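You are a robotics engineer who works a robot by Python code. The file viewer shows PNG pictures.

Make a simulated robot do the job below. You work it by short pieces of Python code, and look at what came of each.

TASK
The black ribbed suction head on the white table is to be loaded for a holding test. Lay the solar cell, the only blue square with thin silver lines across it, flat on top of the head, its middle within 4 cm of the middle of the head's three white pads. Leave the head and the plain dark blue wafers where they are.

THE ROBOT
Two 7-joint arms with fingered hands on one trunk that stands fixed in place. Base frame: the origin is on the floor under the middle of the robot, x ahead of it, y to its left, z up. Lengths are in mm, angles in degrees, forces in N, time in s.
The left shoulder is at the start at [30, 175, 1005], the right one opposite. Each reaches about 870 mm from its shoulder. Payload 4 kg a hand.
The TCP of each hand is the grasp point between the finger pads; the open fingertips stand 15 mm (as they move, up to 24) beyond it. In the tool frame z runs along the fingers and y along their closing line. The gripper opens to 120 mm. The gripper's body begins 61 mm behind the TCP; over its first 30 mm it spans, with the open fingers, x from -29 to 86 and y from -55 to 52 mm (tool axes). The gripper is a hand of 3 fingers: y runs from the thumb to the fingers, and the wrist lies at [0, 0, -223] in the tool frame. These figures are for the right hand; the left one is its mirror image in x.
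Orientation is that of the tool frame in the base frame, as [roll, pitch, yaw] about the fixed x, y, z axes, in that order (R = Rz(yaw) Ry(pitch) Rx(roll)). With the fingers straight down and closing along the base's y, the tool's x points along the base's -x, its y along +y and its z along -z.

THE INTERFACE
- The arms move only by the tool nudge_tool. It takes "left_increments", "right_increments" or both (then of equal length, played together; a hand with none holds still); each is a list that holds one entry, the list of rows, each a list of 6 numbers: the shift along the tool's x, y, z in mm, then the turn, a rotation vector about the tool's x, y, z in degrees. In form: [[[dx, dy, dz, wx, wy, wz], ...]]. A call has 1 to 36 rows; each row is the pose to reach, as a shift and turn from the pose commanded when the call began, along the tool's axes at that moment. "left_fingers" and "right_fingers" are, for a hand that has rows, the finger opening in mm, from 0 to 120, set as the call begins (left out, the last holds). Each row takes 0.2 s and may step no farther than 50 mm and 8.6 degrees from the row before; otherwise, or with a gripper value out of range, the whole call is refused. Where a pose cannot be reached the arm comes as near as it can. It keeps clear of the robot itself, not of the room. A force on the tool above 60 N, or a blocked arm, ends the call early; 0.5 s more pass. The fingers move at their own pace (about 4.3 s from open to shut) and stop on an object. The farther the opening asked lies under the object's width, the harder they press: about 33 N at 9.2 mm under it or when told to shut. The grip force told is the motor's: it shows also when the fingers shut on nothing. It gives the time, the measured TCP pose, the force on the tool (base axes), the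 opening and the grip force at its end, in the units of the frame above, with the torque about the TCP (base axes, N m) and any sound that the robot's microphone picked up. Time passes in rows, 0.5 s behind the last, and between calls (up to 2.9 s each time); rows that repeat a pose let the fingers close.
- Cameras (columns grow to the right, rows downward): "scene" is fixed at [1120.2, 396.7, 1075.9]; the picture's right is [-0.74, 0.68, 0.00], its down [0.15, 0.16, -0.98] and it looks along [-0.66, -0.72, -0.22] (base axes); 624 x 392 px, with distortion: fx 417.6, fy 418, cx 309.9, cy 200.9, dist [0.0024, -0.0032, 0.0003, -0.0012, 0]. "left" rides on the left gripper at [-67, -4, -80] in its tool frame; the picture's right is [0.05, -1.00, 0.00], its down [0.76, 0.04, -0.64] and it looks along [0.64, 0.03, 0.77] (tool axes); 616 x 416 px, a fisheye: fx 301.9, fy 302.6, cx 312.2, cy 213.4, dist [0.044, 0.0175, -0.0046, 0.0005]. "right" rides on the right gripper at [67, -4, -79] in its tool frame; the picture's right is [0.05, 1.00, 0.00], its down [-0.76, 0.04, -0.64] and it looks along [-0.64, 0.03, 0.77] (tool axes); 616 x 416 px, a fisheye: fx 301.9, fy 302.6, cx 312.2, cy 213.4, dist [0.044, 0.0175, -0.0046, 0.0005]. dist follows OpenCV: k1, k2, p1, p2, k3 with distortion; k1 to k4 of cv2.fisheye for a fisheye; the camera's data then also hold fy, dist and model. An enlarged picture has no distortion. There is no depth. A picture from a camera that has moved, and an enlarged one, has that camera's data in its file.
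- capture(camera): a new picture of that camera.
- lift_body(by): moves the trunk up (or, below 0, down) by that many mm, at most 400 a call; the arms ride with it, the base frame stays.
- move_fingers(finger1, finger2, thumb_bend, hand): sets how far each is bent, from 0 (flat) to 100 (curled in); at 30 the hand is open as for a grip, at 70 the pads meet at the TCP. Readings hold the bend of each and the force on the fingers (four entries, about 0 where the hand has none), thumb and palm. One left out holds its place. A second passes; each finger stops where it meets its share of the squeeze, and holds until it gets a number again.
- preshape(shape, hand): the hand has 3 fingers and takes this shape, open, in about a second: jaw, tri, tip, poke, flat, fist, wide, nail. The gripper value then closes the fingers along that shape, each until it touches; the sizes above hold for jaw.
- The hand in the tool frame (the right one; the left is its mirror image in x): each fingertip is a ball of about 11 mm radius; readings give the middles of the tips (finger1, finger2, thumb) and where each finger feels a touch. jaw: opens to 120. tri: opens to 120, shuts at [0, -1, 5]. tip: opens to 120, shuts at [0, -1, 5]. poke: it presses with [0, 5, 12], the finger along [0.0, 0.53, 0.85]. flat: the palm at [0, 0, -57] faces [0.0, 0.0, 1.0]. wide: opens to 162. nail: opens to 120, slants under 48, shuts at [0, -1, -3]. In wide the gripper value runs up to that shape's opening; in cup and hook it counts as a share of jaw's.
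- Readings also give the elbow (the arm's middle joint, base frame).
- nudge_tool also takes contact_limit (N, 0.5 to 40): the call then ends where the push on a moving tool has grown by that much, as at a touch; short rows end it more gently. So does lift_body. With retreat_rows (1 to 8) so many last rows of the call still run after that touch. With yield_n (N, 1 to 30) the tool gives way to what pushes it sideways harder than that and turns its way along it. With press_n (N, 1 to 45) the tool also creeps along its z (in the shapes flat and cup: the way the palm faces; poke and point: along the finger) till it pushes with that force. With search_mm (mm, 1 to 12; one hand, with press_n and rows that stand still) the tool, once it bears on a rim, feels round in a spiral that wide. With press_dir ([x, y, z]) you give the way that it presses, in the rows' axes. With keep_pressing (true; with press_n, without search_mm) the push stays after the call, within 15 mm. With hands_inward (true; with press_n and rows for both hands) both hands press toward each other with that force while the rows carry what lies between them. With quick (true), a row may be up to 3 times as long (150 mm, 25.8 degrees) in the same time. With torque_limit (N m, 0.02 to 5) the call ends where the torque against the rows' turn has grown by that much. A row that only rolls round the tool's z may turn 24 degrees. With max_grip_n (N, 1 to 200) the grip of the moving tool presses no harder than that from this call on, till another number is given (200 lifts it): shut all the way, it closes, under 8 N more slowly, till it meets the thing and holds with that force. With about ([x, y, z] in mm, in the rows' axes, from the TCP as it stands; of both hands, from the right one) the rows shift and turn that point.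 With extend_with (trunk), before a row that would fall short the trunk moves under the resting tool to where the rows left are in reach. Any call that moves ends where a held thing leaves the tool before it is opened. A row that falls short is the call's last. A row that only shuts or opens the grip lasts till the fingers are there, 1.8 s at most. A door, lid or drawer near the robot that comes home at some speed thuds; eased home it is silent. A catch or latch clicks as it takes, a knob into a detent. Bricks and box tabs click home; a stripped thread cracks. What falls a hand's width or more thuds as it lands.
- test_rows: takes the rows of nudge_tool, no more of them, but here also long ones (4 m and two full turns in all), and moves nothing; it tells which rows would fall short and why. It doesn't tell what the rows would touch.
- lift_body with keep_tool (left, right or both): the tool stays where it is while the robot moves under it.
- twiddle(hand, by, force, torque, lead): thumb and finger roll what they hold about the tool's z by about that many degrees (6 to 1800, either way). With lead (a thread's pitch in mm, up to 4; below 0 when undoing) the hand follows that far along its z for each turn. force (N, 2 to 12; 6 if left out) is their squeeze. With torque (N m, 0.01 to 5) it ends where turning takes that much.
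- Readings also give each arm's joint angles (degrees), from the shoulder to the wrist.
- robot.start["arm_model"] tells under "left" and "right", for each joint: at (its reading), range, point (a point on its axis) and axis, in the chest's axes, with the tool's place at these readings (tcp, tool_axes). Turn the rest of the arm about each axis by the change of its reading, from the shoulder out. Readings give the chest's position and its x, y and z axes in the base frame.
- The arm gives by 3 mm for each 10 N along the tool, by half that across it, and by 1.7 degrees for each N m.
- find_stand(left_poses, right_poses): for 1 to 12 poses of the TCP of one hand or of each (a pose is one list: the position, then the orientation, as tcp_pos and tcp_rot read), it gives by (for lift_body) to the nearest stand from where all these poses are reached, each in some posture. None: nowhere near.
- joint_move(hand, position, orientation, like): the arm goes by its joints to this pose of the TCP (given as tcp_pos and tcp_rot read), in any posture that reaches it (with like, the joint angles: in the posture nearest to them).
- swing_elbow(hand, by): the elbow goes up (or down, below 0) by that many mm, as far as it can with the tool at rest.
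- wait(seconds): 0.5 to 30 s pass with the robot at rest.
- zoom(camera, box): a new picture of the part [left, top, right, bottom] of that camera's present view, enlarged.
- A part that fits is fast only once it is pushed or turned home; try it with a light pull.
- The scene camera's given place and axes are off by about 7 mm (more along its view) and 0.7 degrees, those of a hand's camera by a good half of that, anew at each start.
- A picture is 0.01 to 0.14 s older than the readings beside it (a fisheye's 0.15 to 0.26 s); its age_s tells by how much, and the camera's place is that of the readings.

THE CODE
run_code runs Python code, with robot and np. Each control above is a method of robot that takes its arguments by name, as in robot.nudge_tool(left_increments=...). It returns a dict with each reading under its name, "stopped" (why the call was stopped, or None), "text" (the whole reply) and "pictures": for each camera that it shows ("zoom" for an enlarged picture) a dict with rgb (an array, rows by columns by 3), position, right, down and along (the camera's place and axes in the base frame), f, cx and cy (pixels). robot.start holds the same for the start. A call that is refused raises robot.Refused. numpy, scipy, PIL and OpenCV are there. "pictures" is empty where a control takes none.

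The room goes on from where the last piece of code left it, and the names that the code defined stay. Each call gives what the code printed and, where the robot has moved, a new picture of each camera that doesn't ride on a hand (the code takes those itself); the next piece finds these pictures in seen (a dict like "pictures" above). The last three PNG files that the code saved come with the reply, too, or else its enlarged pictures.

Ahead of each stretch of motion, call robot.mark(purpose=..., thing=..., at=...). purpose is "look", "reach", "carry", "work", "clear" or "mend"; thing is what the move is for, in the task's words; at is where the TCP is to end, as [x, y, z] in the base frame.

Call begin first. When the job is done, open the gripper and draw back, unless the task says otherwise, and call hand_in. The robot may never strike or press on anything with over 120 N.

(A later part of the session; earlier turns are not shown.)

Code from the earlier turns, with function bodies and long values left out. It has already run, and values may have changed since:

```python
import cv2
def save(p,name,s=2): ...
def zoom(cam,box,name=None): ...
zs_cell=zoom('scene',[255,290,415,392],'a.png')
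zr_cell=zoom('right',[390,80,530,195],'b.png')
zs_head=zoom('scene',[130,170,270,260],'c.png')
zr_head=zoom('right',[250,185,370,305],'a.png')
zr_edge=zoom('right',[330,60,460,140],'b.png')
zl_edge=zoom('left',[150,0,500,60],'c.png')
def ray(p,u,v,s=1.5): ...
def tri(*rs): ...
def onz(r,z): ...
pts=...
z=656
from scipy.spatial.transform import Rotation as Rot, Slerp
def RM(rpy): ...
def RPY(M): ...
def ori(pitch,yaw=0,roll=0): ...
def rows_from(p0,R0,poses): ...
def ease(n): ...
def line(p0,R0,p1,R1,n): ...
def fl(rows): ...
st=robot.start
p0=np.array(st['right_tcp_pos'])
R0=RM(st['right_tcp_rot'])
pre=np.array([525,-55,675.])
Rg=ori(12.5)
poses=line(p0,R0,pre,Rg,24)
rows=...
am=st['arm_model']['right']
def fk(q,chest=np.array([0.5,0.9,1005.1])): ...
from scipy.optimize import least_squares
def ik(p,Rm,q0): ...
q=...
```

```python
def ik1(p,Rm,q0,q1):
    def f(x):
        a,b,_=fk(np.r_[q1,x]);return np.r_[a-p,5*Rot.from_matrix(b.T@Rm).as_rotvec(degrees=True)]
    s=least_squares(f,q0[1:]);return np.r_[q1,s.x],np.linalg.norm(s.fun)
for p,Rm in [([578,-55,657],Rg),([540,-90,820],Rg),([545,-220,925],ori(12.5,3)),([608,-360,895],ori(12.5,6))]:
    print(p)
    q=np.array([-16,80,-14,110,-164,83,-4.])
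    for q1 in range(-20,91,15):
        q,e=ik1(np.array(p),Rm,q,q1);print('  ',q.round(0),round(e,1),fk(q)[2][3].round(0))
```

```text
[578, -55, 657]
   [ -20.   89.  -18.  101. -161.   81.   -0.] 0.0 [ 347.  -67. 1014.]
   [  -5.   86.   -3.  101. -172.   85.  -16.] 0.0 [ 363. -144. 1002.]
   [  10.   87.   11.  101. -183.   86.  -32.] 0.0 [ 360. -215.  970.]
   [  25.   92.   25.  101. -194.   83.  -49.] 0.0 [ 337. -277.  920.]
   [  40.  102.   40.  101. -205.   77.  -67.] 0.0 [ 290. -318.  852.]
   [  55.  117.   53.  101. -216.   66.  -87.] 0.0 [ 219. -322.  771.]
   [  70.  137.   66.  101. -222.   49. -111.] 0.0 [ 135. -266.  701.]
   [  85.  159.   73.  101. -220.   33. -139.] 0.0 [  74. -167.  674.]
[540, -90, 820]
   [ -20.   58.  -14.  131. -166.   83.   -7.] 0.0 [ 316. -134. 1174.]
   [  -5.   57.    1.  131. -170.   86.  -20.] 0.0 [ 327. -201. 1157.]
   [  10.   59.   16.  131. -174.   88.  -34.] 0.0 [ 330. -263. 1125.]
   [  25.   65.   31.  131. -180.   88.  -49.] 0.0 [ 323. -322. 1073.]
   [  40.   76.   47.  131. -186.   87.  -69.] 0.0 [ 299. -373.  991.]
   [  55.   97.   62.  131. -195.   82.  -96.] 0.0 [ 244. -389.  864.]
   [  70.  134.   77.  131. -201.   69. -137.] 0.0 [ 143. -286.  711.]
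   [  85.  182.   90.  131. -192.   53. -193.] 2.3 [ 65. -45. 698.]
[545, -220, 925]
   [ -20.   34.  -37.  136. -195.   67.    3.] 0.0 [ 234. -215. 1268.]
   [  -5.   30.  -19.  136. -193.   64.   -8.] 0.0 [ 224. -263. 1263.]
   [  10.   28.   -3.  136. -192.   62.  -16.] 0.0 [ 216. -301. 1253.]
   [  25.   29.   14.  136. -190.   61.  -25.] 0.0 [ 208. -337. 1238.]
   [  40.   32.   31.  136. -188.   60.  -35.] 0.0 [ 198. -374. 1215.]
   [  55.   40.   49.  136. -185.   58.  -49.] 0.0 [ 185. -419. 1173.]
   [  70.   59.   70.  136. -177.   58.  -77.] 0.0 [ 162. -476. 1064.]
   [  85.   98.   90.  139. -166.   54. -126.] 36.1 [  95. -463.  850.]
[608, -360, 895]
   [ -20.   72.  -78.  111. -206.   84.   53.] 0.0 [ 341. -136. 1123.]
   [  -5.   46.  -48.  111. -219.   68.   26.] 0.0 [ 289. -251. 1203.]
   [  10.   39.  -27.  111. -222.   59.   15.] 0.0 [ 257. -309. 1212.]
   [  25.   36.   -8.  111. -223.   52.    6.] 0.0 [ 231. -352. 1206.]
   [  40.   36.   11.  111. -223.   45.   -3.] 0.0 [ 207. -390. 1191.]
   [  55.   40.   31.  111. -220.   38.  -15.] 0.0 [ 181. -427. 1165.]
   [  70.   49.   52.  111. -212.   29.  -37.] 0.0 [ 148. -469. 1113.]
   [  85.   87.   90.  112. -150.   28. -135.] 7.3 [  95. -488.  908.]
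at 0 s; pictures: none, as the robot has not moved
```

```python
def bez(P,s):
    P=[np.array(p,float) for p in P]
    while len(P)>1: P=[a*(1-s)+b*s for a,b in zip(P[:-1],P[1:])]
    return P[0]
def Rz(a): return Rot.from_euler('z',a,degrees=True).as_matrix()
def steps(rows):
    r=np.vstack([np.zeros(6),rows])
    Q=Rot.from_rotvec(r[:,3:],degrees=True)
    return np.linalg.norm(np.diff(r[:,:3],axis=0),axis=1).max(), np.degrees((Q[:-1].inv()*Q[1:]).magnitude()).max()
W1=np.array([520,-85,735.]);RW1=ori(16,12)
sl=Slerp([0,1],Rot.from_matrix([R0,RW1]))
reach1=[(bez([p0,[525,-260,900],W1],s),Rz(22*np.sin(np.pi*s))@sl(min(s,1)).as_matrix()) for s in ease(24)]
reach2=line(W1,RW1,np.array([548,-55,660.]),ori(12.5,0),8)
carry=[([578,-55,657],Rg),([575,-58,690],ori(12.5,2)),([570,-90,780],ori(12.5,9)),([570,-130,880],ori(12.5,15)),([575,-190,935],ori(12.5,14)),([590,-280,940],ori(12.5,9)),([600,-360,925],ori(12.5,6)),([600,-360,895],ori(12.5,6))]
q=np.array(am['at'])
for i,(p,Rm) in enumerate(reach1+reach2+carry):
    q,e=ik(np.array(p),Rm,q)
    if i%2==1 or i>31: print(i,np.round(p),Rm[:,2].round(2),q.round(0),round(e,1),fk(q)[2][3].round(0),fk(q)[2][5].round(0))
print(steps(rows_from(p0,R0,reach1)))
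print(robot.test_rows(right_increments=fl(rows_from(p0,R0,reach1+reach2[1::2]+carry)))['text'])
```

```text
1 [ 503. -355. 1081.] [ 0.02 -0.01 -1.  ] [   5.   24.   -5.   63.  -19.   88. -102.] 0.0 [ 198. -290. 1271.] [ 499. -352. 1304.]
3 [ 505. -345. 1063.] [ 0.08 -0.05 -1.  ] [   4.   21.   -4.   73.  -21.   79. -106.] 0.0 [ 181. -289. 1281.] [ 487. -333. 1284.]
5 [ 509. -328. 1033.] [ 0.19 -0.08 -0.98] [   4.   17.   -2.   86.  -25.   65. -112.] 0.0 [ 159. -290. 1292.] [ 465. -310. 1251.]
7 [ 512. -304.  995.] [ 0.35 -0.08 -0.94] [   5.   13.   -1.  101.  -30.   46. -119.] 0.0 [ 141. -292. 1298.] [ 435. -287. 1203.]
9 [ 515. -275.  952.] [ 0.51 -0.02 -0.86] [   6.   13.   -1.  114.  -38.   24. -124.] 0.0 [ 137. -293. 1299.] [ 403. -270. 1144.]
11 [ 518. -241.  906.] [ 0.65  0.06 -0.76] [ -20.   19.  -32.  125.  -42.   -5. -129.] 0.2 [ 164. -253. 1302.] [ 374. -255. 1075.]
13 [ 520. -204.  860.] [ 0.76  0.14 -0.64] [ -25.   32.  -41.  132.  -31.  -33. -145.] 0.0 [ 218. -207. 1280.] [ 351. -235. 1002.]
15 [ 521. -168.  819.] [ 0.84  0.18 -0.52] [ -25.   46.  -40.  135.  -22.  -56. -154.] 0.0 [ 274. -165. 1234.] [ 335. -208.  934.]
17 [ 521. -135.  784.] [ 0.89  0.2  -0.41] [ -25.   59.  -36.  133.  -13.  -72. -161.] 0.0 [ 311. -126. 1180.] [ 323. -178.  876.]
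19 [ 521. -108.  757.] [ 0.92  0.2  -0.34] [ -25.   68.  -32.  130.   -5.  -82. -166.] 0.0 [ 328.  -96. 1136.] [ 316. -152.  832.]
21 [520. -91. 741.] [ 0.94  0.2  -0.29] [ -26.   74.  -30.  128.   -0.  -86. -169.] 0.0 [ 334.  -78. 1108.] [ 312. -135.  805.]
23 [520. -85. 735.] [ 0.94  0.2  -0.28] [ -26.   75.  -29.  127.    1.  -87. -170.] 0.0 [ 335.  -72. 1099.] [ 311. -130.  796.]
25 [524. -81. 724.] [ 0.95  0.17 -0.27] [ -26.   78.  -28.  124.    5.  -87. -171.] 0.0 [ 337.  -68. 1088.] [ 313. -119.  783.]
27 [534. -70. 698.] [ 0.96  0.1  -0.25] [ -25.   83.  -24.  118.   12.  -87. -172.] 0.0 [ 338.  -55. 1059.] [319. -93. 752.]
29 [544. -59. 671.] [ 0.97  0.03 -0.23] [ -27.   89.  -23.  110.   21.  -85. -172.] 0.0 [ 334.  -36. 1029.] [327. -66. 721.]
31 [548. -55. 660.] [ 0.98  0.   -0.22] [ -28.   91.  -22.  107.   24.  -84. -172.] 0.0 [ 331.  -28. 1016.] [331. -55. 708.]
32 [578 -55 657] [ 0.98  0.   -0.22] [ -27.   92.  -25.  101.   24.  -78. -172.] 0.0 [ 331.  -28. 1012.] [361. -55. 705.]
33 [575 -58 690] [ 0.98  0.03 -0.22] [ -29.   87.  -26.  108.   20.  -79. -171.] 0.0 [ 330.  -30. 1044.] [358. -66. 738.]
34 [570 -90 780] [ 0.96  0.15 -0.22] [ -31.   72.  -34.  122.    4.  -80. -166.] 0.0 [ 320.  -60. 1129.] [ 355. -124.  828.]
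35 [ 570 -130  880] [ 0.94  0.25 -0.22] [ -33.   54.  -46.  129.  -17.  -74. -163.] 0.0 [ 281. -110. 1217.] [ 360. -186.  928.]
36 [ 575 -190  935] [ 0.95  0.24 -0.22] [ -32.   43.  -53.  129.  -29.  -68. -159.] 0.0 [ 250. -155. 1257.] [ 364. -243.  983.]
37 [ 590 -280  940] [ 0.96  0.15 -0.22] [ -23.   42.  -57.  122.  -35.  -67. -154.] 0.0 [ 260. -192. 1248.] [ 375. -314.  988.]
38 [ 600 -360  925] [ 0.97  0.1  -0.22] [ -12.   46.  -57.  113.  -40.  -69. -148.] 0.0 [ 282. -226. 1220.] [ 384. -383.  973.]
39 [ 600 -360  895] [ 0.97  0.1  -0.22] [  -9.   50.  -55.  113.  -37.  -72. -150.] 0.0 [ 299. -229. 1197.] [ 384. -383.  943.]
(np.float64(29.254656051198854), np.float64(9.061434957926862))
every row is in reach
right fingertips at the last pose, as now bent (base frame): [[591.0, -376.0, 825.0], [588.0, -346.0, 825.0], [618.0, -358.0, 965.0]]
at 0 s; pictures: scene
```

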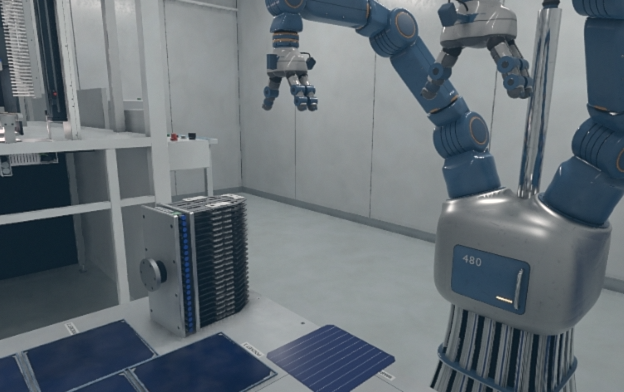

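```python
qs=np.array(am['at'])
qW,e=ik1(W1,RW1,np.array([40,95,40,120,150,75,-65.]),35);print(qW,e,fk(qW)[2][3])
for s in np.linspace(0,1,11):
    a,b,P=fk(qs+(qW-qs)*s);print(round(s,1),a.round(0),b[:,2].round(2),P[3].round(0),P[5].round(0))
def mk(bump,c,n=28):
    out=[]
    for s in ease(n):
        Rm=sl(min(s,1)).as_matrix()
        zt=Rm[:,2]; ax=np.cross(zt,[0,1,0]);ax/=np.linalg.norm(ax)
        out.append((bez([p0,c,W1],s),Rot.from_rotvec(ax*np.radians(bump*np.sin(np.pi*s))).as_matrix()@Rm))
    return out
for bump in (25,32):
    path=mk(bump,[525,-170,910])
    print(bump,steps(rows_from(p0,R0,path)))
    q=qs.copy()
    for i,(p,Rm) in enumerate(path+reach2+carry):
        q,e=ik(np.array(p),Rm,q)
        if i%3==2 or i>35: print(i,np.round(p),Rm[:,2].round(2),q.round(0),round(e,1),fk(q)[2][3].round(0),fk(q)[2][5].round(0))
```

```text
[ 35.     73.91   26.671 126.58  160.829  76.47  -52.922] 3.499124673292792e-13 [ 308.627 -359.753 1002.996]
0.0 [ 502. -357. 1088.] [ 0. -0. -1.] [ 203. -290. 1268.] [ 502. -357. 1311.]
0.1 [ 505. -266. 1025.] [-0.11  0.35 -0.93] [ 226. -294. 1249.] [ 531. -343. 1233.]
0.2 [ 498. -182.  991.] [-0.21  0.65 -0.73] [ 246. -299. 1228.] [ 545. -328. 1153.]
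0.3 [ 494. -114.  982.] [-0.23  0.87 -0.43] [ 264. -306. 1205.] [ 546. -309. 1076.]
0.4 [500. -69. 986.] [-0.15  0.98 -0.09] [ 279. -314. 1180.] [ 533. -288. 1005.]
0.5 [519. -47. 988.] [0.04 0.98 0.21] [ 292. -322. 1153.] [ 510. -264.  941.]
0.6 [546. -45. 977.] [0.3  0.87 0.4 ] [ 301. -330. 1124.] [ 478. -238.  888.]
0.7 [570. -57. 942.] [0.58 0.69 0.43] [ 308. -338. 1095.] [ 440. -210.  847.]
0.8 [580. -73. 885.] [0.82 0.49 0.3 ] [ 311. -346. 1065.] [ 398. -182.  817.]
0.9 [565. -84. 811.] [0.95 0.32 0.05] [ 311. -353. 1034.] [ 354. -155.  801.]
1.0 [520. -85. 735.] [ 0.94  0.2  -0.28] [ 309. -360. 1003.] [ 311. -130.  796.]
25 (np.float64(25.300496369555376), np.float64(8.285954506075711))
2 [ 504. -348. 1078.] [ 0.03  0.01 -1.  ] [   5.   23.   -4.   65.  -17.   87. -102.] 0.0 [ 194. -290. 1273.] [ 497. -351. 1300.]
5 [ 507. -318. 1049.] [ 0.13  0.06 -0.99] [   6.   19.   -2.   78.  -15.   74. -106.] 0.0 [ 172. -293. 1285.] [ 478. -331. 1269.]
8 [ 512. -276. 1005.] [ 0.29  0.13 -0.95] [   8.   15.    1.   95.  -12.   52. -116.] 0.0 [ 148. -296. 1294.] [ 447. -305. 1215.]
11 [ 516. -227.  950.] [ 0.49  0.21 -0.85] [  14.   14.    7.  113.   -9.   23. -136.] 0.0 [ 141. -303. 1294.] [ 407. -274. 1138.]
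14 [ 519. -181.  891.] [ 0.67  0.26 -0.69] [  16.   20.   10.  128.  -15.  -10. -151.] 0.0 [ 175. -311. 1274.] [ 369. -238. 1045.]
17 [ 521. -141.  834.] [ 0.81  0.26 -0.53] [   9.   35.    1.  134.  -14.  -43. -172.] 0.0 [ 246. -292. 1232.] [ 341. -199.  953.]
20 [ 521. -112.  786.] [ 0.89  0.23 -0.4 ] [ -12.   53.  -19.  133.  -12.  -70. -172.] 0.0 [ 313. -190. 1184.] [ 324. -164.  876.]
23 [520. -94. 752.] [ 0.93  0.21 -0.32] [ -21.   68.  -26.  129.   -5.  -83. -172.] 0.0 [ 335. -114. 1130.] [ 315. -141.  823.]
26 [520. -86. 736.] [ 0.94  0.2  -0.28] [ -24.   74.  -28.  127.    0.  -87. -172.] 0.0 [ 337.  -83. 1103.] [ 311. -130.  798.]
29 [524. -81. 724.] [ 0.95  0.17 -0.27] [ -25.   77.  -27.  124.    4.  -87. -172.] 0.0 [ 338.  -73. 1088.] [ 313. -119.  783.]
32 [539. -64. 683.] [ 0.97  0.06 -0.23] [ -26.   86.  -23.  114.   17.  -86. -172.] 0.0 [ 337.  -45. 1043.] [323. -78. 735.]
35 [548. -55. 660.] [ 0.98  0.   -0.22] [ -28.   91.  -22.  107.   24.  -84. -172.] 0.0 [ 331.  -28. 1016.] [331. -55. 708.]
36 [578 -55 657] [ 0.98  0.   -0.22] [ -27.   92.  -25.  101.   24.  -78. -172.] 0.0 [ 331.  -28. 1012.] [361. -55. 705.]
37 [575 -58 690] [ 0.98  0.03 -0.22] [ -29.   87.  -26.  108.   20.  -79. -171.] 0.0 [ 330.  -30. 1044.] [358. -66. 738.]
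38 [570 -90 780] [ 0.96  0.15 -0.22] [ -31.   72.  -34.  122.    4.  -80. -166.] 0.0 [ 320.  -60. 1129.] [ 355. -124.  828.]
39 [ 570 -130  880] [ 0.94  0.25 -0.22] [ -33.   54.  -46.  129.  -17.  -74. -163.] 0.0 [ 281. -110. 1217.] [ 360. -186.  928.]
40 [ 575 -190  935] [ 0.95  0.24 -0.22] [ -32.   43.  -53.  129.  -29.  -68. -159.] 0.0 [ 250. -155. 1257.] [ 364. -243.  983.]
41 [ 590 -280  940] [ 0.96  0.15 -0.22] [ -23.   42.  -57.  122.  -35.  -67. -154.] 0.0 [ 260. -192. 1248.] [ 375. -314.  988.]
42 [ 600 -360  925] [ 0.97  0.1  -0.22] [ -12.   46.  -57.  113.  -40.  -69. -148.] 0.0 [ 282. -226. 1220.] [ 384. -383.  973.]
43 [ 600 -360  895] [ 0.97  0.1  -0.22] [  -9.   50.  -55.  113.  -37.  -72. -150.] 0.0 [ 299. -229. 1197.] [ 384. -383.  943.]
32 (np.float64(25.300496369555376), np.float64(8.666614773703902))
2 [ 504. -348. 1078.] [ 0.03  0.02 -1.  ] [   6.   24.   -4.   64.  -16.   87. -102.] 0.0 [ 195. -291. 1272.] [ 497. -353. 1300.]
5 [ 507. -318. 1049.] [ 0.13  0.1  -0.99] [   7.   19.   -2.   77.  -13.   74. -108.] 0.0 [ 172. -296. 1283.] [ 478. -340. 1268.]
8 [ 512. -276. 1005.] [ 0.29  0.21 -0.93] [  11.   15.    2.   94.   -6.   53. -123.] 0.0 [ 149. -302. 1291.] [ 447. -323. 1213.]
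11 [ 516. -227.  950.] [ 0.47  0.32 -0.82] [  22.   15.   12.  112.    7.   27. -153.] 0.0 [ 143. -316. 1287.] [ 410. -299. 1132.]
14 [ 519. -181.  891.] [ 0.65  0.37 -0.67] [  45.   26.   39.  125.   -3.   -4. -172.] 0.0 [ 166. -371. 1240.] [ 375. -264. 1039.]
17 [ 521. -141.  834.] [ 0.78  0.35 -0.52] [  22.   35.   12.  132.  -22.  -38. -172.] 0.0 [ 237. -331. 1216.] [ 347. -219.  950.]
20 [ 521. -112.  786.] [ 0.87  0.29 -0.4 ] [  -8.   52.  -18.  133.  -18.  -69. -172.] 0.0 [ 313. -207. 1182.] [ 327. -176.  875.]
23 [520. -94. 752.] [ 0.92  0.23 -0.32] [ -20.   67.  -26.  129.   -6.  -83. -172.] 0.0 [ 336. -119. 1130.] [ 315. -145.  822.]
26 [520. -86. 736.] [ 0.94  0.2  -0.28] [ -24.   74.  -28.  127.    0.  -87. -172.] 0.0 [ 337.  -83. 1103.] [ 311. -130.  798.]
29 [524. -81. 724.] [ 0.95  0.17 -0.27] [ -25.   77.  -27.  124.    4.  -87. -172.] 0.0 [ 338.  -73. 1088.] [ 313. -119.  783.]
32 [539. -64. 683.] [ 0.97  0.06 -0.23] [ -26.   86.  -23.  114.   17.  -86. -172.] 0.0 [ 337.  -45. 1043.] [323. -78. 735.]
35 [548. -55. 660.] [ 0.98  0.   -0.22] [ -28.   91.  -22.  107.   24.  -84. -172.] 0.0 [ 331.  -28. 1016.] [331. -55. 708.]
36 [578 -55 657] [ 0.98  0.   -0.22] [ -27.   92.  -25.  101.   24.  -78. -172.] 0.0 [ 331.  -28. 1012.] [361. -55. 705.]
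37 [575 -58 690] [ 0.98  0.03 -0.22] [ -29.   87.  -26.  108.   20.  -79. -171.] 0.0 [ 330.  -30. 1044.] [358. -66. 738.]
38 [570 -90 780] [ 0.96  0.15 -0.22] [ -31.   72.  -34.  122.    4.  -80. -166.] 0.0 [ 320.  -60. 1129.] [ 355. -124.  828.]
39 [ 570 -130  880] [ 0.94  0.25 -0.22] [ -33.   54.  -46.  129.  -17.  -74. -163.] 0.0 [ 281. -110. 1217.] [ 360. -186.  928.]
40 [ 575 -190  935] [ 0.95  0.24 -0.22] [ -32.   43.  -53.  129.  -29.  -68. -159.] 0.0 [ 250. -155. 1257.] [ 364. -243.  983.]
41 [ 590 -280  940] [ 0.96  0.15 -0.22] [ -23.   42.  -57.  122.  -35.  -67. -154.] 0.0 [ 260. -192. 1248.] [ 375. -314.  988.]
42 [ 600 -360  925] [ 0.97  0.1  -0.22] [ -12.   46.  -57.  113.  -40.  -69. -148.] 0.0 [ 282. -226. 1220.] [ 384. -383.  973.]
43 [ 600 -360  895] [ 0.97  0.1  -0.22] [  -9.   50.  -55.  113.  -37.  -72. -150.] 0.0 [ 299. -229. 1197.] [ 384. -383.  943.]
at 0 s; pictures: none, as the robot has not moved
```

```python
am=st['arm_model']['left']
pL=np.array(st['left_tcp_pos']);RL=RM(st['left_tcp_rot'])
def ori2(pitch,yaw,spin):
    return ori(pitch,yaw)@Rz(spin)
print(ori2(90,0,-90).round(2),ori2(90,0,90).round(2),RL.round(2))
W1=np.array([520,-55,735.])
def mkL(bump,n=26):
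    out=[]
    for s in ease(n):
        Rm=ori2(90+(16-90)*s,0,90*(1-s))
        zt=Rm[:,2]; ax=np.cross(zt,[0,1,0]);ax/=np.linalg.norm(ax)
        out.append((bez([pL,[525,0,920],W1],s),Rot.from_rotvec(ax*np.radians(bump*np.sin(np.pi*s))).as_matrix()@Rm))
    return out
carryL=[([548,-55,660],Rg),([578,-55,657],Rg),([575,-58,690],Rg),([570,-90,780],Rg),([570,-130,880],Rg),([575,-190,925],Rg),([590,-280,925],ori(12.5,2)),([603,-355,915],ori(12.5,4)),([603,-355,895],ori(12.5,4))]
for bump in (0,15):
    path=mkL(bump)
    print(bump,steps(rows_from(pL,RL,path)))
    q=np.array(am['at'])
    for i,(p,Rm) in enumerate(path+carryL):
        q,e=ik(np.array(p),Rm,q)
        if i%3==2 or i>25: print(i,np.round(p),Rm[:,2].round(2),q.round(0),round(e,1),fk(q)[2][3].round(0),fk(q)[2][5].round(0))
    print(robot.test_rows(left_increments=fl(rows_from(pL,RL,path+carryL)))['text'])
```

```text
[[ 1. -0.  0.]
 [-0. -1.  0.]
 [ 0. -0. -1.]] [[-1. -0.  0.]
 [-0.  1.  0.]
 [-0. -0. -1.]] [[-1.  0.  0.]
 [ 0.  1.  0.]
 [ 0.  0. -1.]]
0 (np.float64(24.15989683905832), np.float64(7.02117347003676))
2 [ 505.   81. 1096.] [ 0.04  0.   -1.  ] [-29.  30. -11.  69. -14.  86. 114.] 0.0 [ 205.  183. 1290.] [ 496.   81. 1319.]
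5 [ 509.   65. 1061.] [ 0.16  0.   -0.99] [-33.  27. -13.  81. -17.  71. 126.] 0.0 [ 188.  184. 1300.] [ 473.   66. 1281.]
8 [ 513.   43. 1008.] [ 0.34  0.   -0.94] [-40.  26. -18.  97. -24.  49. 149.] 0.0 [ 174.  175. 1308.] [ 438.   43. 1217.]
11 [517.  17. 943.] [ 0.54  0.   -0.84] [-61.  35. -43. 112. -22.  20. 172.] 0.1 [ 156.   99. 1306.] [ 398.   17. 1131.]
14 [520.  -9. 876.] [ 0.72  0.   -0.7 ] [-71.  55. -53. 121.   9.  -9. 172.] 0.0 [ 149.   -9. 1257.] [ 360.   -9. 1031.]
17 [521. -30. 815.] [ 0.85  0.   -0.53] [-64.  65. -39. 122.  33. -36. 172.] 0.0 [ 187.  -41. 1206.] [332. -30. 933.]
20 [521. -45. 768.] [ 0.92  0.   -0.38] [-49.  72. -20. 118.  40. -61. 172.] 0.0 [ 254.  -22. 1156.] [315. -45. 853.]
23 [520. -53. 740.] [ 0.96  0.   -0.29] [-38.  77.  -9. 114.  37. -76. 172.] 0.0 [ 296.    2. 1110.] [307. -53. 806.]
26 [548 -55 660] [ 0.98  0.   -0.22] [-30.  93.  -9.  96.  32. -81. 172.] 0.0 [ 318.    6. 1011.] [331. -55. 708.]
27 [578 -55 657] [ 0.98  0.   -0.22] [-29.  94. -10.  90.  31. -76. 170.] 0.0 [ 322.   12. 1005.] [361. -55. 705.]
28 [575 -58 690] [ 0.98  0.   -0.22] [-30.  88.  -9.  96.  32. -77. 170.] 0.0 [ 321.   13. 1037.] [358. -58. 738.]
29 [570 -90 780] [ 0.98  0.   -0.22] [-36.  76.  -6. 103.  38. -74. 164.] 0.0 [ 301.   13. 1115.] [353. -90. 828.]
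30 [ 570 -130  880] [ 0.98  0.   -0.22] [-41.  64.  -2. 104.  47. -68. 152.] 0.0 [ 268.   23. 1184.] [ 353. -130.  928.]
31 [ 575 -190  925] [ 0.98  0.   -0.22] [-45.  64.   1.  93.  56. -65. 140.] 0.0 [ 253.    6. 1188.] [ 358. -190.  973.]
32 [ 590 -280  925] [ 0.98  0.03 -0.22] [-48.  78.   5.  66.  66. -65. 124.] 0.1 [ 249.  -47. 1124.] [ 373. -288.  973.]
33 [ 603 -355  915] [ 0.97  0.07 -0.22] [-53. 104.  13.  14.  74. -62.  95.] 7.7 [ 214. -103.  985.] [ 382. -362.  963.]
34 [ 603 -355  895] [ 0.97  0.07 -0.22] [-52. 106.  13.  13.  73. -61.  97.] 9.0 [ 213. -103.  973.] [ 382. -360.  944.]
left hand would fall short: row 34, 35 (row 34: the arm is stretched; short by 10.0 mm and 0.0 degrees; no clear posture reaches the last pose from here; it does with the tool turned by [-6.0, -1.0, -29.0] degrees about the base axes; with extend_with the robot looks for a place from which the rows are in reach)
left fingertips at the last pose, as now bent (base frame): [[592.0, -342.0, 826.0], [594.0, -372.0, 826.0], [622.0, -354.0, 966.0]]
15 (np.float64(24.15989683905832), np.float64(7.860179780634444))
2 [ 505.   81. 1096.] [ 0.04  0.03 -1.  ] [-30.  31. -11.  68. -15.  87. 114.] 0.0 [ 206.  179. 1290.] [ 496.   75. 1319.]
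5 [ 509.   65. 1061.] [ 0.16  0.1  -0.98] [-36.  29. -14.  80. -21.  74. 130.] 0.0 [ 192.  170. 1298.] [ 473.   43. 1280.]
8 [ 513.   43. 1008.] [ 0.33  0.19 -0.92] [-45.  31. -21.  93. -31.  57. 157.] 0.0 [ 180.  143. 1303.] [ 439.   -1. 1213.]
11 [517.  17. 943.] [ 0.52  0.25 -0.82] [-73.  50. -56. 105. -13.  30. 172.] 0.0 [ 137.   11. 1276.] [ 402.  -40. 1125.]
14 [520.  -9. 876.] [ 0.7   0.24 -0.68] [-82.  72. -65. 114.  24.   8. 172.] 0.0 [ 106.  -90. 1194.] [ 365.  -62. 1027.]
17 [521. -30. 815.] [ 0.84  0.16 -0.52] [-77.  78. -51. 117.  49. -20. 172.] 0.0 [ 129. -104. 1159.] [335. -66. 931.]
20 [521. -45. 768.] [ 0.92  0.07 -0.38] [-55.  74. -24. 116.  48. -56. 172.] 0.0 [ 232.  -48. 1151.] [316. -61. 853.]
23 [520. -53. 740.] [ 0.96  0.01 -0.29] [-38.  77. -10. 113.  38. -76. 172.] 0.0 [ 294.   -1. 1110.] [307. -56. 806.]
26 [548 -55 660] [ 0.98  0.   -0.22] [-30.  93.  -9.  96.  32. -81. 172.] 0.0 [ 318.    6. 1011.] [331. -55. 708.]
27 [578 -55 657] [ 0.98  0.   -0.22] [-29.  94. -10.  90.  31. -76. 170.] 0.0 [ 322.   12. 1005.] [361. -55. 705.]
28 [575 -58 690] [ 0.98  0.   -0.22] [-30.  88.  -9.  96.  32. -77. 170.] 0.0 [ 321.   13. 1037.] [358. -58. 738.]
29 [570 -90 780] [ 0.98  0.   -0.22] [-36.  76.  -6. 103.  38. -74. 164.] 0.0 [ 301.   13. 1115.] [353. -90. 828.]
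30 [ 570 -130  880] [ 0.98  0.   -0.22] [-41.  64.  -2. 104.  47. -68. 152.] 0.0 [ 268.   23. 1184.] [ 353. -130.  928.]
31 [ 575 -190  925] [ 0.98  0.   -0.22] [-45.  64.   1.  93.  56. -65. 140.] 0.0 [ 253.    6. 1188.] [ 358. -190.  973.]
32 [ 590 -280  925] [ 0.98  0.03 -0.22] [-48.  78.   5.  66.  66. -65. 124.] 0.1 [ 249.  -47. 1124.] [ 373. -288.  973.]
33 [ 603 -355  915] [ 0.97  0.07 -0.22] [-53. 104.  13.  14.  74. -62.  95.] 7.7 [ 214. -103.  985.] [ 382. -362.  963.]
34 [ 603 -355  895] [ 0.97  0.07 -0.22] [-52. 106.  12.  13.  73. -61.  97.] 9.0 [ 213. -103.  973.] [ 382. -360.  944.]
left hand would fall short: row 34, 35 (row 34: the arm is stretched; short by 10.0 mm and 0.0 degrees; no clear posture reaches the last pose from here; it does with the tool turned by [-6.0, -1.0, -29.0] degrees about the base axes; with extend_with the robot looks for a place from which the rows are in reach)
left fingertips at the last pose, as now bent (base frame): [[592.0, -342.0, 826.0], [594.0, -372.0, 826.0], [622.0, -354.0, 966.0]]
at 0 s; pictures: scene
```

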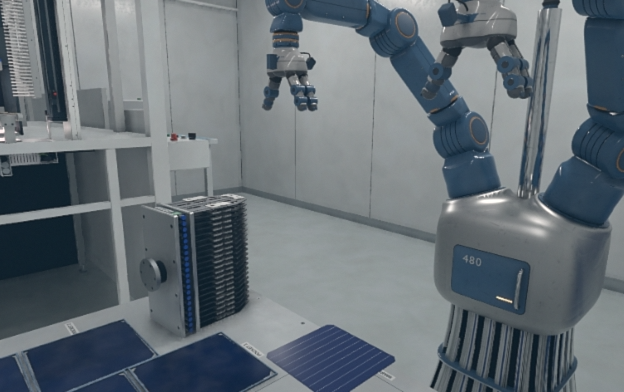

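```python
am=st['arm_model']['right']
W1=np.array([520,-75,725.]);RW1=ori(15,10)
def mkR(bump,n=28,c=[515,-190,920],pw=1.0):
    out=[]
    for s in ease(n):
        Rm=ori2(90+(15-90)*s,10*s,90*(1-s))
        zt=Rm[:,2]; ax=np.cross(zt,[0,1,0]);ax/=np.linalg.norm(ax)
        out.append((bez([p0,c,W1],s),Rot.from_rotvec(ax*np.radians(bump*np.sin(np.pi*s**pw))).as_matrix()@Rm))
    return out
for bump in (-20,0,25,35,45):
    path=mkR(bump)
    print('bump',bump,steps(rows_from(p0,R0,path)))
    q=qs.copy()
    for i,(p,Rm) in enumerate(path+[([548,-55,660],Rg)]+carry):
        q,e=ik(np.array(p),Rm,q)
        if i in (9,12,15,18,21,27,29,31,33,36): print('  ',i,np.round(p),Rm[:,2].round(2),q.round(0),round(e,1),fk(q)[2][3].round(0),fk(q)[2][5].round(0))
    pp=path[1::2]
    print(robot.test_rows(right_increments=fl(rows_from(p0,R0,pp+[([548,-55,660],Rg)]+carry)))['text'].split('\n')[0])
```

```text
bump -20 (np.float64(25.8116403990901), np.float64(5.984052730785248))
   9 [ 509. -267.  991.] [ 0.35 -0.25 -0.9 ] [ -7.  15.  -3. 106. -48.  49. -86.] 0.0 [ 149. -270. 1303.] [ 431. -212. 1191.]
   12 [ 512. -219.  933.] [ 0.52 -0.3  -0.8 ] [-14.  19.  -7. 120. -80.  37. -59.] 0.0 [ 170. -248. 1300.] [ 396. -153. 1111.]
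   15 [ 515. -172.  872.] [ 0.69 -0.25 -0.68] [ -13.   29.   -3.  130. -123.   42.  -25.] 0.0 [ 220. -228. 1275.] [ 361. -117. 1023.]
   18 [ 517. -132.  815.] [ 0.83 -0.12 -0.54] [  -8.   44.   -1.  134. -152.   60.  -11.] 0.0 [ 284. -213. 1220.] [ 332. -105.  935.]
   21 [ 519. -101.  767.] [ 0.92  0.03 -0.4 ] [ -42.   71.  -37.  131. -164.   69.   26.] 10.0 [ 285.  -11. 1149.] [312. -96. 853.]
   27 [520. -75. 725.] [ 0.95  0.17 -0.26] [ -57.  104.  -52.  125. -159.   78.   51.] 0.0 [228.  96. 997.] [ 308. -112.  783.]
   29 [578 -55 657] [ 0.98  0.   -0.22] [ -51.  109.  -47.  101. -142.   62.   36.] 0.0 [243.  80. 958.] [361. -55. 705.]
   31 [570 -90 780] [ 0.96  0.15 -0.22] [ -61.  109.  -67.  122. -164.   70.   66.] 0.3 [211. 106. 977.] [ 355. -124.  828.]
   33 [ 575 -190  935] [ 0.95  0.24 -0.22] [ -44.  118.  -95.  129. -164.   95.   91.] 63.7 [266.  48. 923.] [ 353. -249.  916.]
   36 [ 600 -360  895] [ 0.97  0.1  -0.22] [ -12.  118. -112.  110. -164.   96.   98.] 38.0 [331. -98. 880.] [ 379. -402.  912.]
every row is in reach
bump 0 (np.float64(25.8116403990901), np.float64(6.922097716575886))
   9 [ 509. -267.  991.] [ 0.36  0.02 -0.93] [   4.   13.    0.  104.  -24.   43. -111.] 0.0 [ 137. -289. 1301.] [ 428. -271. 1198.]
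   12 [ 512. -219.  933.] [ 0.55  0.04 -0.84] [  -4.   14.   -7.  120.  -46.   16. -101.] 0.1 [ 145. -278. 1302.] [ 390. -229. 1119.]
   15 [ 515. -172.  872.] [ 0.71  0.08 -0.7 ] [ -46.   37.  -56.  132.  -32.  -27. -115.] 0.0 [ 202. -133. 1290.] [ 356. -190. 1028.]
   18 [ 517. -132.  815.] [ 0.84  0.11 -0.54] [ -47.   61.  -54.  135.  -14.  -57. -128.] 0.0 [ 257.  -37. 1210.] [ 331. -157.  935.]
   21 [ 519. -101.  767.] [ 0.91  0.14 -0.39] [ -46.   78.  -49.  132.    2.  -74. -137.] 0.0 [ 278.   19. 1122.] [ 317. -133.  855.]
   27 [520. -75. 725.] [ 0.95  0.17 -0.26] [ -46.   92.  -44.  125.   16.  -83. -145.] 0.0 [ 277.   49. 1045.] [ 308. -112.  783.]
   29 [578 -55 657] [ 0.98  0.   -0.22] [ -41.  100.  -37.  101.   32.  -70. -157.] 0.0 [289.  38. 991.] [361. -55. 705.]
   31 [570 -90 780] [ 0.96  0.15 -0.22] [ -44.   83.  -49.  122.    9.  -78. -147.] 0.0 [ 288.   21. 1093.] [ 355. -124.  828.]
   33 [ 575 -190  935] [ 0.95  0.24 -0.22] [ -44.   62.  -73.  129.  -26.  -78. -138.] 0.0 [ 268.  -52. 1207.] [ 364. -243.  983.]
   36 [ 600 -360  895] [ 0.97  0.1  -0.22] [ -18.   65.  -73.  113.  -30.  -82. -134.] 0.0 [ 332. -158. 1149.] [ 384. -383.  943.]
every row is in reach
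bump 25 (np.float64(25.8116403990901), np.float64(8.189013305341588))
   9 [ 509. -267.  991.] [ 0.34  0.35 -0.87] [  19.   15.    6.   98.    6.   48. -142.] 0.0 [ 143. -314. 1288.] [ 434. -345. 1185.]
   12 [ 512. -219.  933.] [ 0.49  0.45 -0.75] [  46.   20.   36.  113.   13.   24. -172.] 0.1 [ 143. -359. 1261.] [ 404. -321. 1099.]
   15 [ 515. -172.  872.] [ 0.63  0.47 -0.62] [  55.   34.   48.  125.  -17.   -4. -172.] 0.0 [ 169. -408. 1200.] [ 374. -277. 1010.]
   18 [ 517. -132.  815.] [ 0.77  0.39 -0.5 ] [  21.   39.    9.  132.  -28.  -42. -172.] 0.1 [ 254. -329. 1200.] [ 345. -220.  926.]
   21 [ 519. -101.  767.] [ 0.88  0.29 -0.38] [ -11.   58.  -20.  131.  -16.  -74. -172.] 0.0 [ 326. -181. 1161.] [ 323. -164.  852.]
   27 [520. -75. 725.] [ 0.95  0.17 -0.26] [ -25.   78.  -26.  125.    6.  -88. -172.] 0.0 [ 337.  -68. 1087.] [ 308. -112.  783.]
   29 [578 -55 657] [ 0.98  0.   -0.22] [ -27.   92.  -25.  101.   24.  -78. -172.] 0.0 [ 331.  -28. 1012.] [361. -55. 705.]
   31 [570 -90 780] [ 0.96  0.15 -0.22] [ -31.   72.  -34.  122.    4.  -80. -166.] 0.0 [ 320.  -60. 1129.] [ 355. -124.  828.]
   33 [ 575 -190  935] [ 0.95  0.24 -0.22] [ -32.   43.  -53.  129.  -29.  -68. -159.] 0.0 [ 250. -155. 1257.] [ 364. -243.  983.]
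   36 [ 600 -360  895] [ 0.97  0.1  -0.22] [  -9.   50.  -55.  113.  -37.  -72. -150.] 0.0 [ 299. -229. 1197.] [ 384. -383.  943.]
every row is in reach
bump 35 (np.float64(25.8116403990901), np.float64(8.667487103574437))
   9 [ 509. -267.  991.] [ 0.32  0.47 -0.82] [  24.   17.    8.   96.   15.   53. -151.] 0.0 [ 151. -325. 1279.] [ 438. -373. 1173.]
   12 [ 512. -219.  933.] [ 0.44  0.6  -0.67] [  61.   29.   53.  109.    7.   32. -172.] 0.1 [ 142. -406. 1219.] [ 415. -353. 1082.]
   15 [ 515. -172.  872.] [ 0.57  0.61 -0.56] [  67.   46.   61.  120.  -26.    8. -172.] 0.0 [ 156. -455. 1137.] [ 388. -307.  996.]
   18 [ 517. -132.  815.] [ 0.73  0.5  -0.47] [  36.   42.   23.  129.  -39.  -33. -172.] 0.1 [ 237. -379. 1171.] [ 355. -243.  919.]
   21 [ 519. -101.  767.] [ 0.86  0.34 -0.37] [  -8.   57.  -19.  130.  -22.  -73. -172.] 0.0 [ 327. -198. 1159.] [ 327. -177.  850.]
   27 [520. -75. 725.] [ 0.95  0.17 -0.26] [ -25.   78.  -26.  125.    6.  -88. -172.] 0.0 [ 337.  -68. 1087.] [ 308. -112.  783.]
   29 [578 -55 657] [ 0.98  0.   -0.22] [ -27.   92.  -25.  101.   24.  -78. -172.] 0.0 [ 331.  -28. 1012.] [361. -55. 705.]
   31 [570 -90 780] [ 0.96  0.15 -0.22] [ -31.   72.  -34.  122.    4.  -80. -166.] 0.0 [ 320.  -60. 1129.] [ 355. -124.  828.]
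   33 [ 575 -190  935] [ 0.95  0.24 -0.22] [ -32.   43.  -53.  129.  -29.  -68. -159.] 0.0 [ 250. -155. 1257.] [ 364. -243.  983.]
   36 [ 600 -360  895] [ 0.97  0.1  -0.22] [  -9.   50.  -55.  113.  -37.  -72. -150.] 0.0 [ 299. -229. 1197.] [ 384. -383.  943.]
every row is in reach
bump 45 (np.float64(25.8116403990901), np.float64(9.233370292009944))
   9 [ 509. -267.  991.] [ 0.29  0.59 -0.75] [  28.   20.    9.   93.   22.   59. -158.] 0.0 [ 161. -337. 1267.] [ 444. -398. 1158.]
   12 [ 512. -219.  933.] [ 0.38  0.73 -0.57] [  67.   39.   61.  104.    3.   40. -172.] 0.0 [ 145. -442. 1170.] [ 429. -381. 1061.]
   15 [ 515. -172.  872.] [ 0.49  0.73 -0.48] [  73.   60.   72.  114.  -34.   22. -172.] 0.0 [ 147. -483. 1060.] [ 406. -334.  979.]
   18 [ 517. -132.  815.] [ 0.67  0.6  -0.43] [  53.   49.   40.  125.  -50.  -21. -172.] 0.1 [ 212. -430. 1122.] [ 367. -265.  911.]
   21 [ 519. -101.  767.] [ 0.84  0.4  -0.37] [  -4.   56.  -18.  129.  -28.  -71. -172.] 0.0 [ 326. -216. 1157.] [ 331. -189.  849.]
   27 [520. -75. 725.] [ 0.95  0.17 -0.26] [ -25.   78.  -26.  125.    6.  -88. -172.] 0.0 [ 337.  -68. 1087.] [ 308. -112.  783.]
   29 [578 -55 657] [ 0.98  0.   -0.22] [ -27.   92.  -25.  101.   24.  -78. -172.] 0.0 [ 331.  -28. 1012.] [361. -55. 705.]
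   31 [570 -90 780] [ 0.96  0.15 -0.22] [ -31.   72.  -34.  122.    4.  -80. -166.] 0.0 [ 320.  -60. 1129.] [ 355. -124.  828.]
   33 [ 575 -190  935] [ 0.95  0.24 -0.22] [ -32.   43.  -53.  129.  -29.  -68. -159.] 0.0 [ 250. -155. 1257.] [ 364. -243.  983.]
   36 [ 600 -360  895] [ 0.97  0.1  -0.22] [  -9.   50.  -55.  113.  -37.  -72. -150.] 0.0 [ 299. -229. 1197.] [ 384. -383.  943.]
every row is in reach
at 0 s; pictures: scene
```

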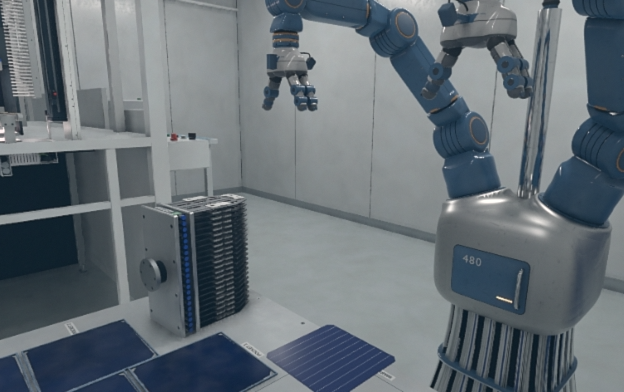

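```python
for bump in (-20,0,10):
    pp=mkR(bump)[1::2]+[([548,-55,660],Rg),([578,-55,657],Rg)]
    for sg in (1,-1):
        pr_=[([578,-55,657],Rg@Rz(sg*a)) for a in range(15,301,15)]
        print(bump,sg,robot.test_rows(right_increments=fl(rows_from(p0,R0,pp+pr_)))['text'].split('\n')[0])
r=robot.test_rows(right_increments=fl(rows_from(p0,R0,pp)));print(r)
```

```text
-20 1 every row is in reach
-20 -1 right hand would fall short: row 19, 20, 21, 22, 25, 26, 27, 28, 29, 30, 31, 32, 33, 34, 35, 36 (row 19: joint 2, 7 at its end (1 is at the shoulder); short by 2.0 mm and 4.0 degrees; another posture of the arm reaches the last pose; with extend_with the robot looks for a place from which the rows are in reach)
0 1 every row is in reach
0 -1 right hand would fall short: row 19, 20, 21, 22, 25, 26, 27, 28, 29, 30, 31, 32, 33, 34, 35, 36 (row 19: joint 2, 7 at its end (1 is at the shoulder); short by 2.0 mm and 4.0 degrees; another posture of the arm reaches the last pose; with extend_with the robot looks for a place from which the rows are in reach)
10 1 every row is in reach
10 -1 right hand would fall short: row 19, 20, 21, 22, 25, 26, 27, 28, 29, 30, 31, 32, 33, 34, 35, 36 (row 19: joint 2, 7 at its end (1 is at the shoulder); short by 2.0 mm and 4.0 degrees; another posture of the arm reaches the last pose; with extend_with the robot looks for a place from which the rows are in reach)
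{'stopped': None, 'text': 'every row is in reach\nright fingertips at the last pose, as now bent (base frame): [[567.0, -70.0, 587.0], [567.0, -40.0, 587.0], [596.0, -55.0, 726.0]]', 'every row is in reach': '', 'right fingertips at the last pose, as now bent (base frame)': [[567.0, -70.0, 587.0], [567.0, -40.0, 587.0], [596.0, -55.0, 726.0]], 'pictures': {}}
at 0 s; pictures: scene
```

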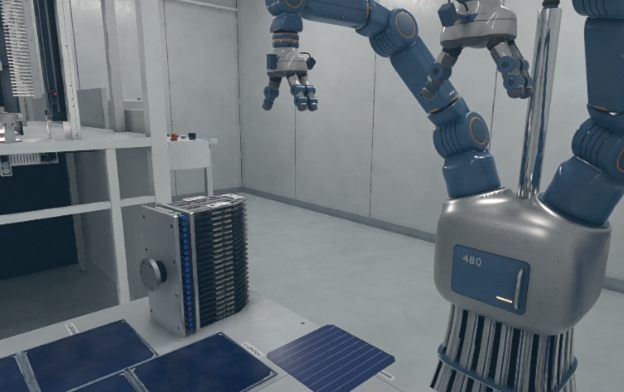

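```python
zt0=robot.zoom(camera='right',box=[90,160,180,250])['pictures']['zoom']
zf0=robot.zoom(camera='right',box=[440,145,530,235])['pictures']['zoom']
PRE=np.array([540,-55,665.])
path=[(bez([p0,[505,-200,930],[500,-60,720],PRE],s),ori2(90+(12.5-90)*s,0,90*(1-s))) for s in ease(26)]
rows=rows_from(p0,R0,path);print(steps(rows))
carry0=[([578,-55,657],Rg),([575,-58,690],Rg),([570,-90,780],Rg),([570,-130,880],ori(12.5,2)),([575,-190,935],ori(12.5,3)),([590,-280,940],ori(12.5,5)),([600,-360,925],ori(12.5,6)),([600,-360,895],ori(12.5,6)),([520,-368,905],ori(12.5,6))]
t=robot.test_rows(right_increments=fl(rows_from(p0,R0,path+carry0)))['text'];print(t)
def show(r):
    for k in ['stopped','time','right_tcp_pos','right_tcp_rot','right_contact_force','right_torque','right_gripper_width','right_finger_force','right_bend','right_finger forces','right_fingertips','right_joint angles','right_elbow','chest position','left_tcp_pos']: print(k,r.get(k))
if t.startswith('every row'):
    robot.mark(purpose='reach',thing='solar cell',at=PRE.tolist())
    r1=robot.nudge_tool(right_increments=fl(rows),right_fingers=30)
    print(r1['text'])
    cmd_p,cmd_R=path[-1]
    pr1=robot.capture(camera='right')['pictures']['right'];save(pr1,'a.png')
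    zl3=zoom('left',[300,0,480,50],'b.png')
    zs3=zoom('scene',[300,270,460,392],'c.png')
```

```text
(np.float64(36.94346385799577), np.float64(7.156916276317463))
every row is in reach
right fingertips at the last pose, as now bent (base frame): [[511.0, -384.0, 835.0], [508.0, -354.0, 835.0], [538.0, -366.0, 975.0]]
time: 6.2
left_tcp_pos: [503.9, 86.5, 1108.7]
left_tcp_rot: [179.9, 0.0, 179.9]
left_contact_force: [0.5, -0.1, 0.3]
left_torque: [-0.02, -0.01, 0.01]
left_gripper_width: 119.7
left_finger_force: 0.1
left_shape: jaw
left_bend: [30.0, 30.0, 30.0]
left_finger forces: [0.0, 0.1, 0.0, 0.0, 0.0, 0.0]
left_fingertips: [[-15.1, 71.1, 4.9], [15.0, 71.2, 5.3], [0.2, -72.6, 3.1]]
left_joint angles: [-28.4, 31.4, -10.3, 63.5, -13.6, 92.2, 109.5]
left_elbow: [213.1, 180.1, 1284.7]
right_tcp_pos: [539.1, -54.6, 663.4]
right_tcp_rot: [-102.6, 0.2, -89.9]
right_contact_force: [-0.6, -0.1, 0.0]
right_torque: [0.0, 0.0, 0.01]
right_gripper_width: 30.0
right_finger_force: 0.0
right_shape: jaw
right_bend: [60.0, 60.0, 60.0]
right_finger forces: [0.1, 0.1, 0.0, 0.0, 0.1, 0.0]
right_fingertips: [[15.0, 24.8, 5.4], [-14.9, 25.0, 4.9], [0.3, -26.8, 2.9]]
right_joint angles: [-26.3, 89.6, -20.5, 109.3, -156.9, 85.9, 6.5]
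right_elbow: [333.9, -34.9, 1022.9]
right joints allow a turn about the tool's z of: [170.0, -220.0]
trunk travel left (down, up): [-66.0, 474.0]
chest position: [0.5, 0.7, 1004.6]
chest axes: [[1.0, -0.0001, -0.0004], [0.0001, 1.0, 0.0002], [0.0004, -0.0002, 1.0]]
{'position': array([ 570.6,   81.7, 1188.7]), 'right': array([-0.055, -0.999, -0.002]), 'down': array([-0.764,  0.041,  0.643]), 'along': array([-0.642,  0.037, -0.765]), 'f': 799.8, 'cx': 37.7, 'cy': 910.4, 'age_s': 0.215} (616, 616, 3)
{'position': array([1120.2,  396.7, 1075.9]), 'right': array([-0.736,  0.677,  0.   ]), 'down': array([ 0.148,  0.161, -0.976]), 'along': array([-0.661, -0.718, -0.219]), 'f': 1331.0, 'cx': 88.1, 'cy': -220.1, 'age_s': 0.12} (388, 624, 3)
at 6 s; pictures: scene, a.png, b.png, c.png
```

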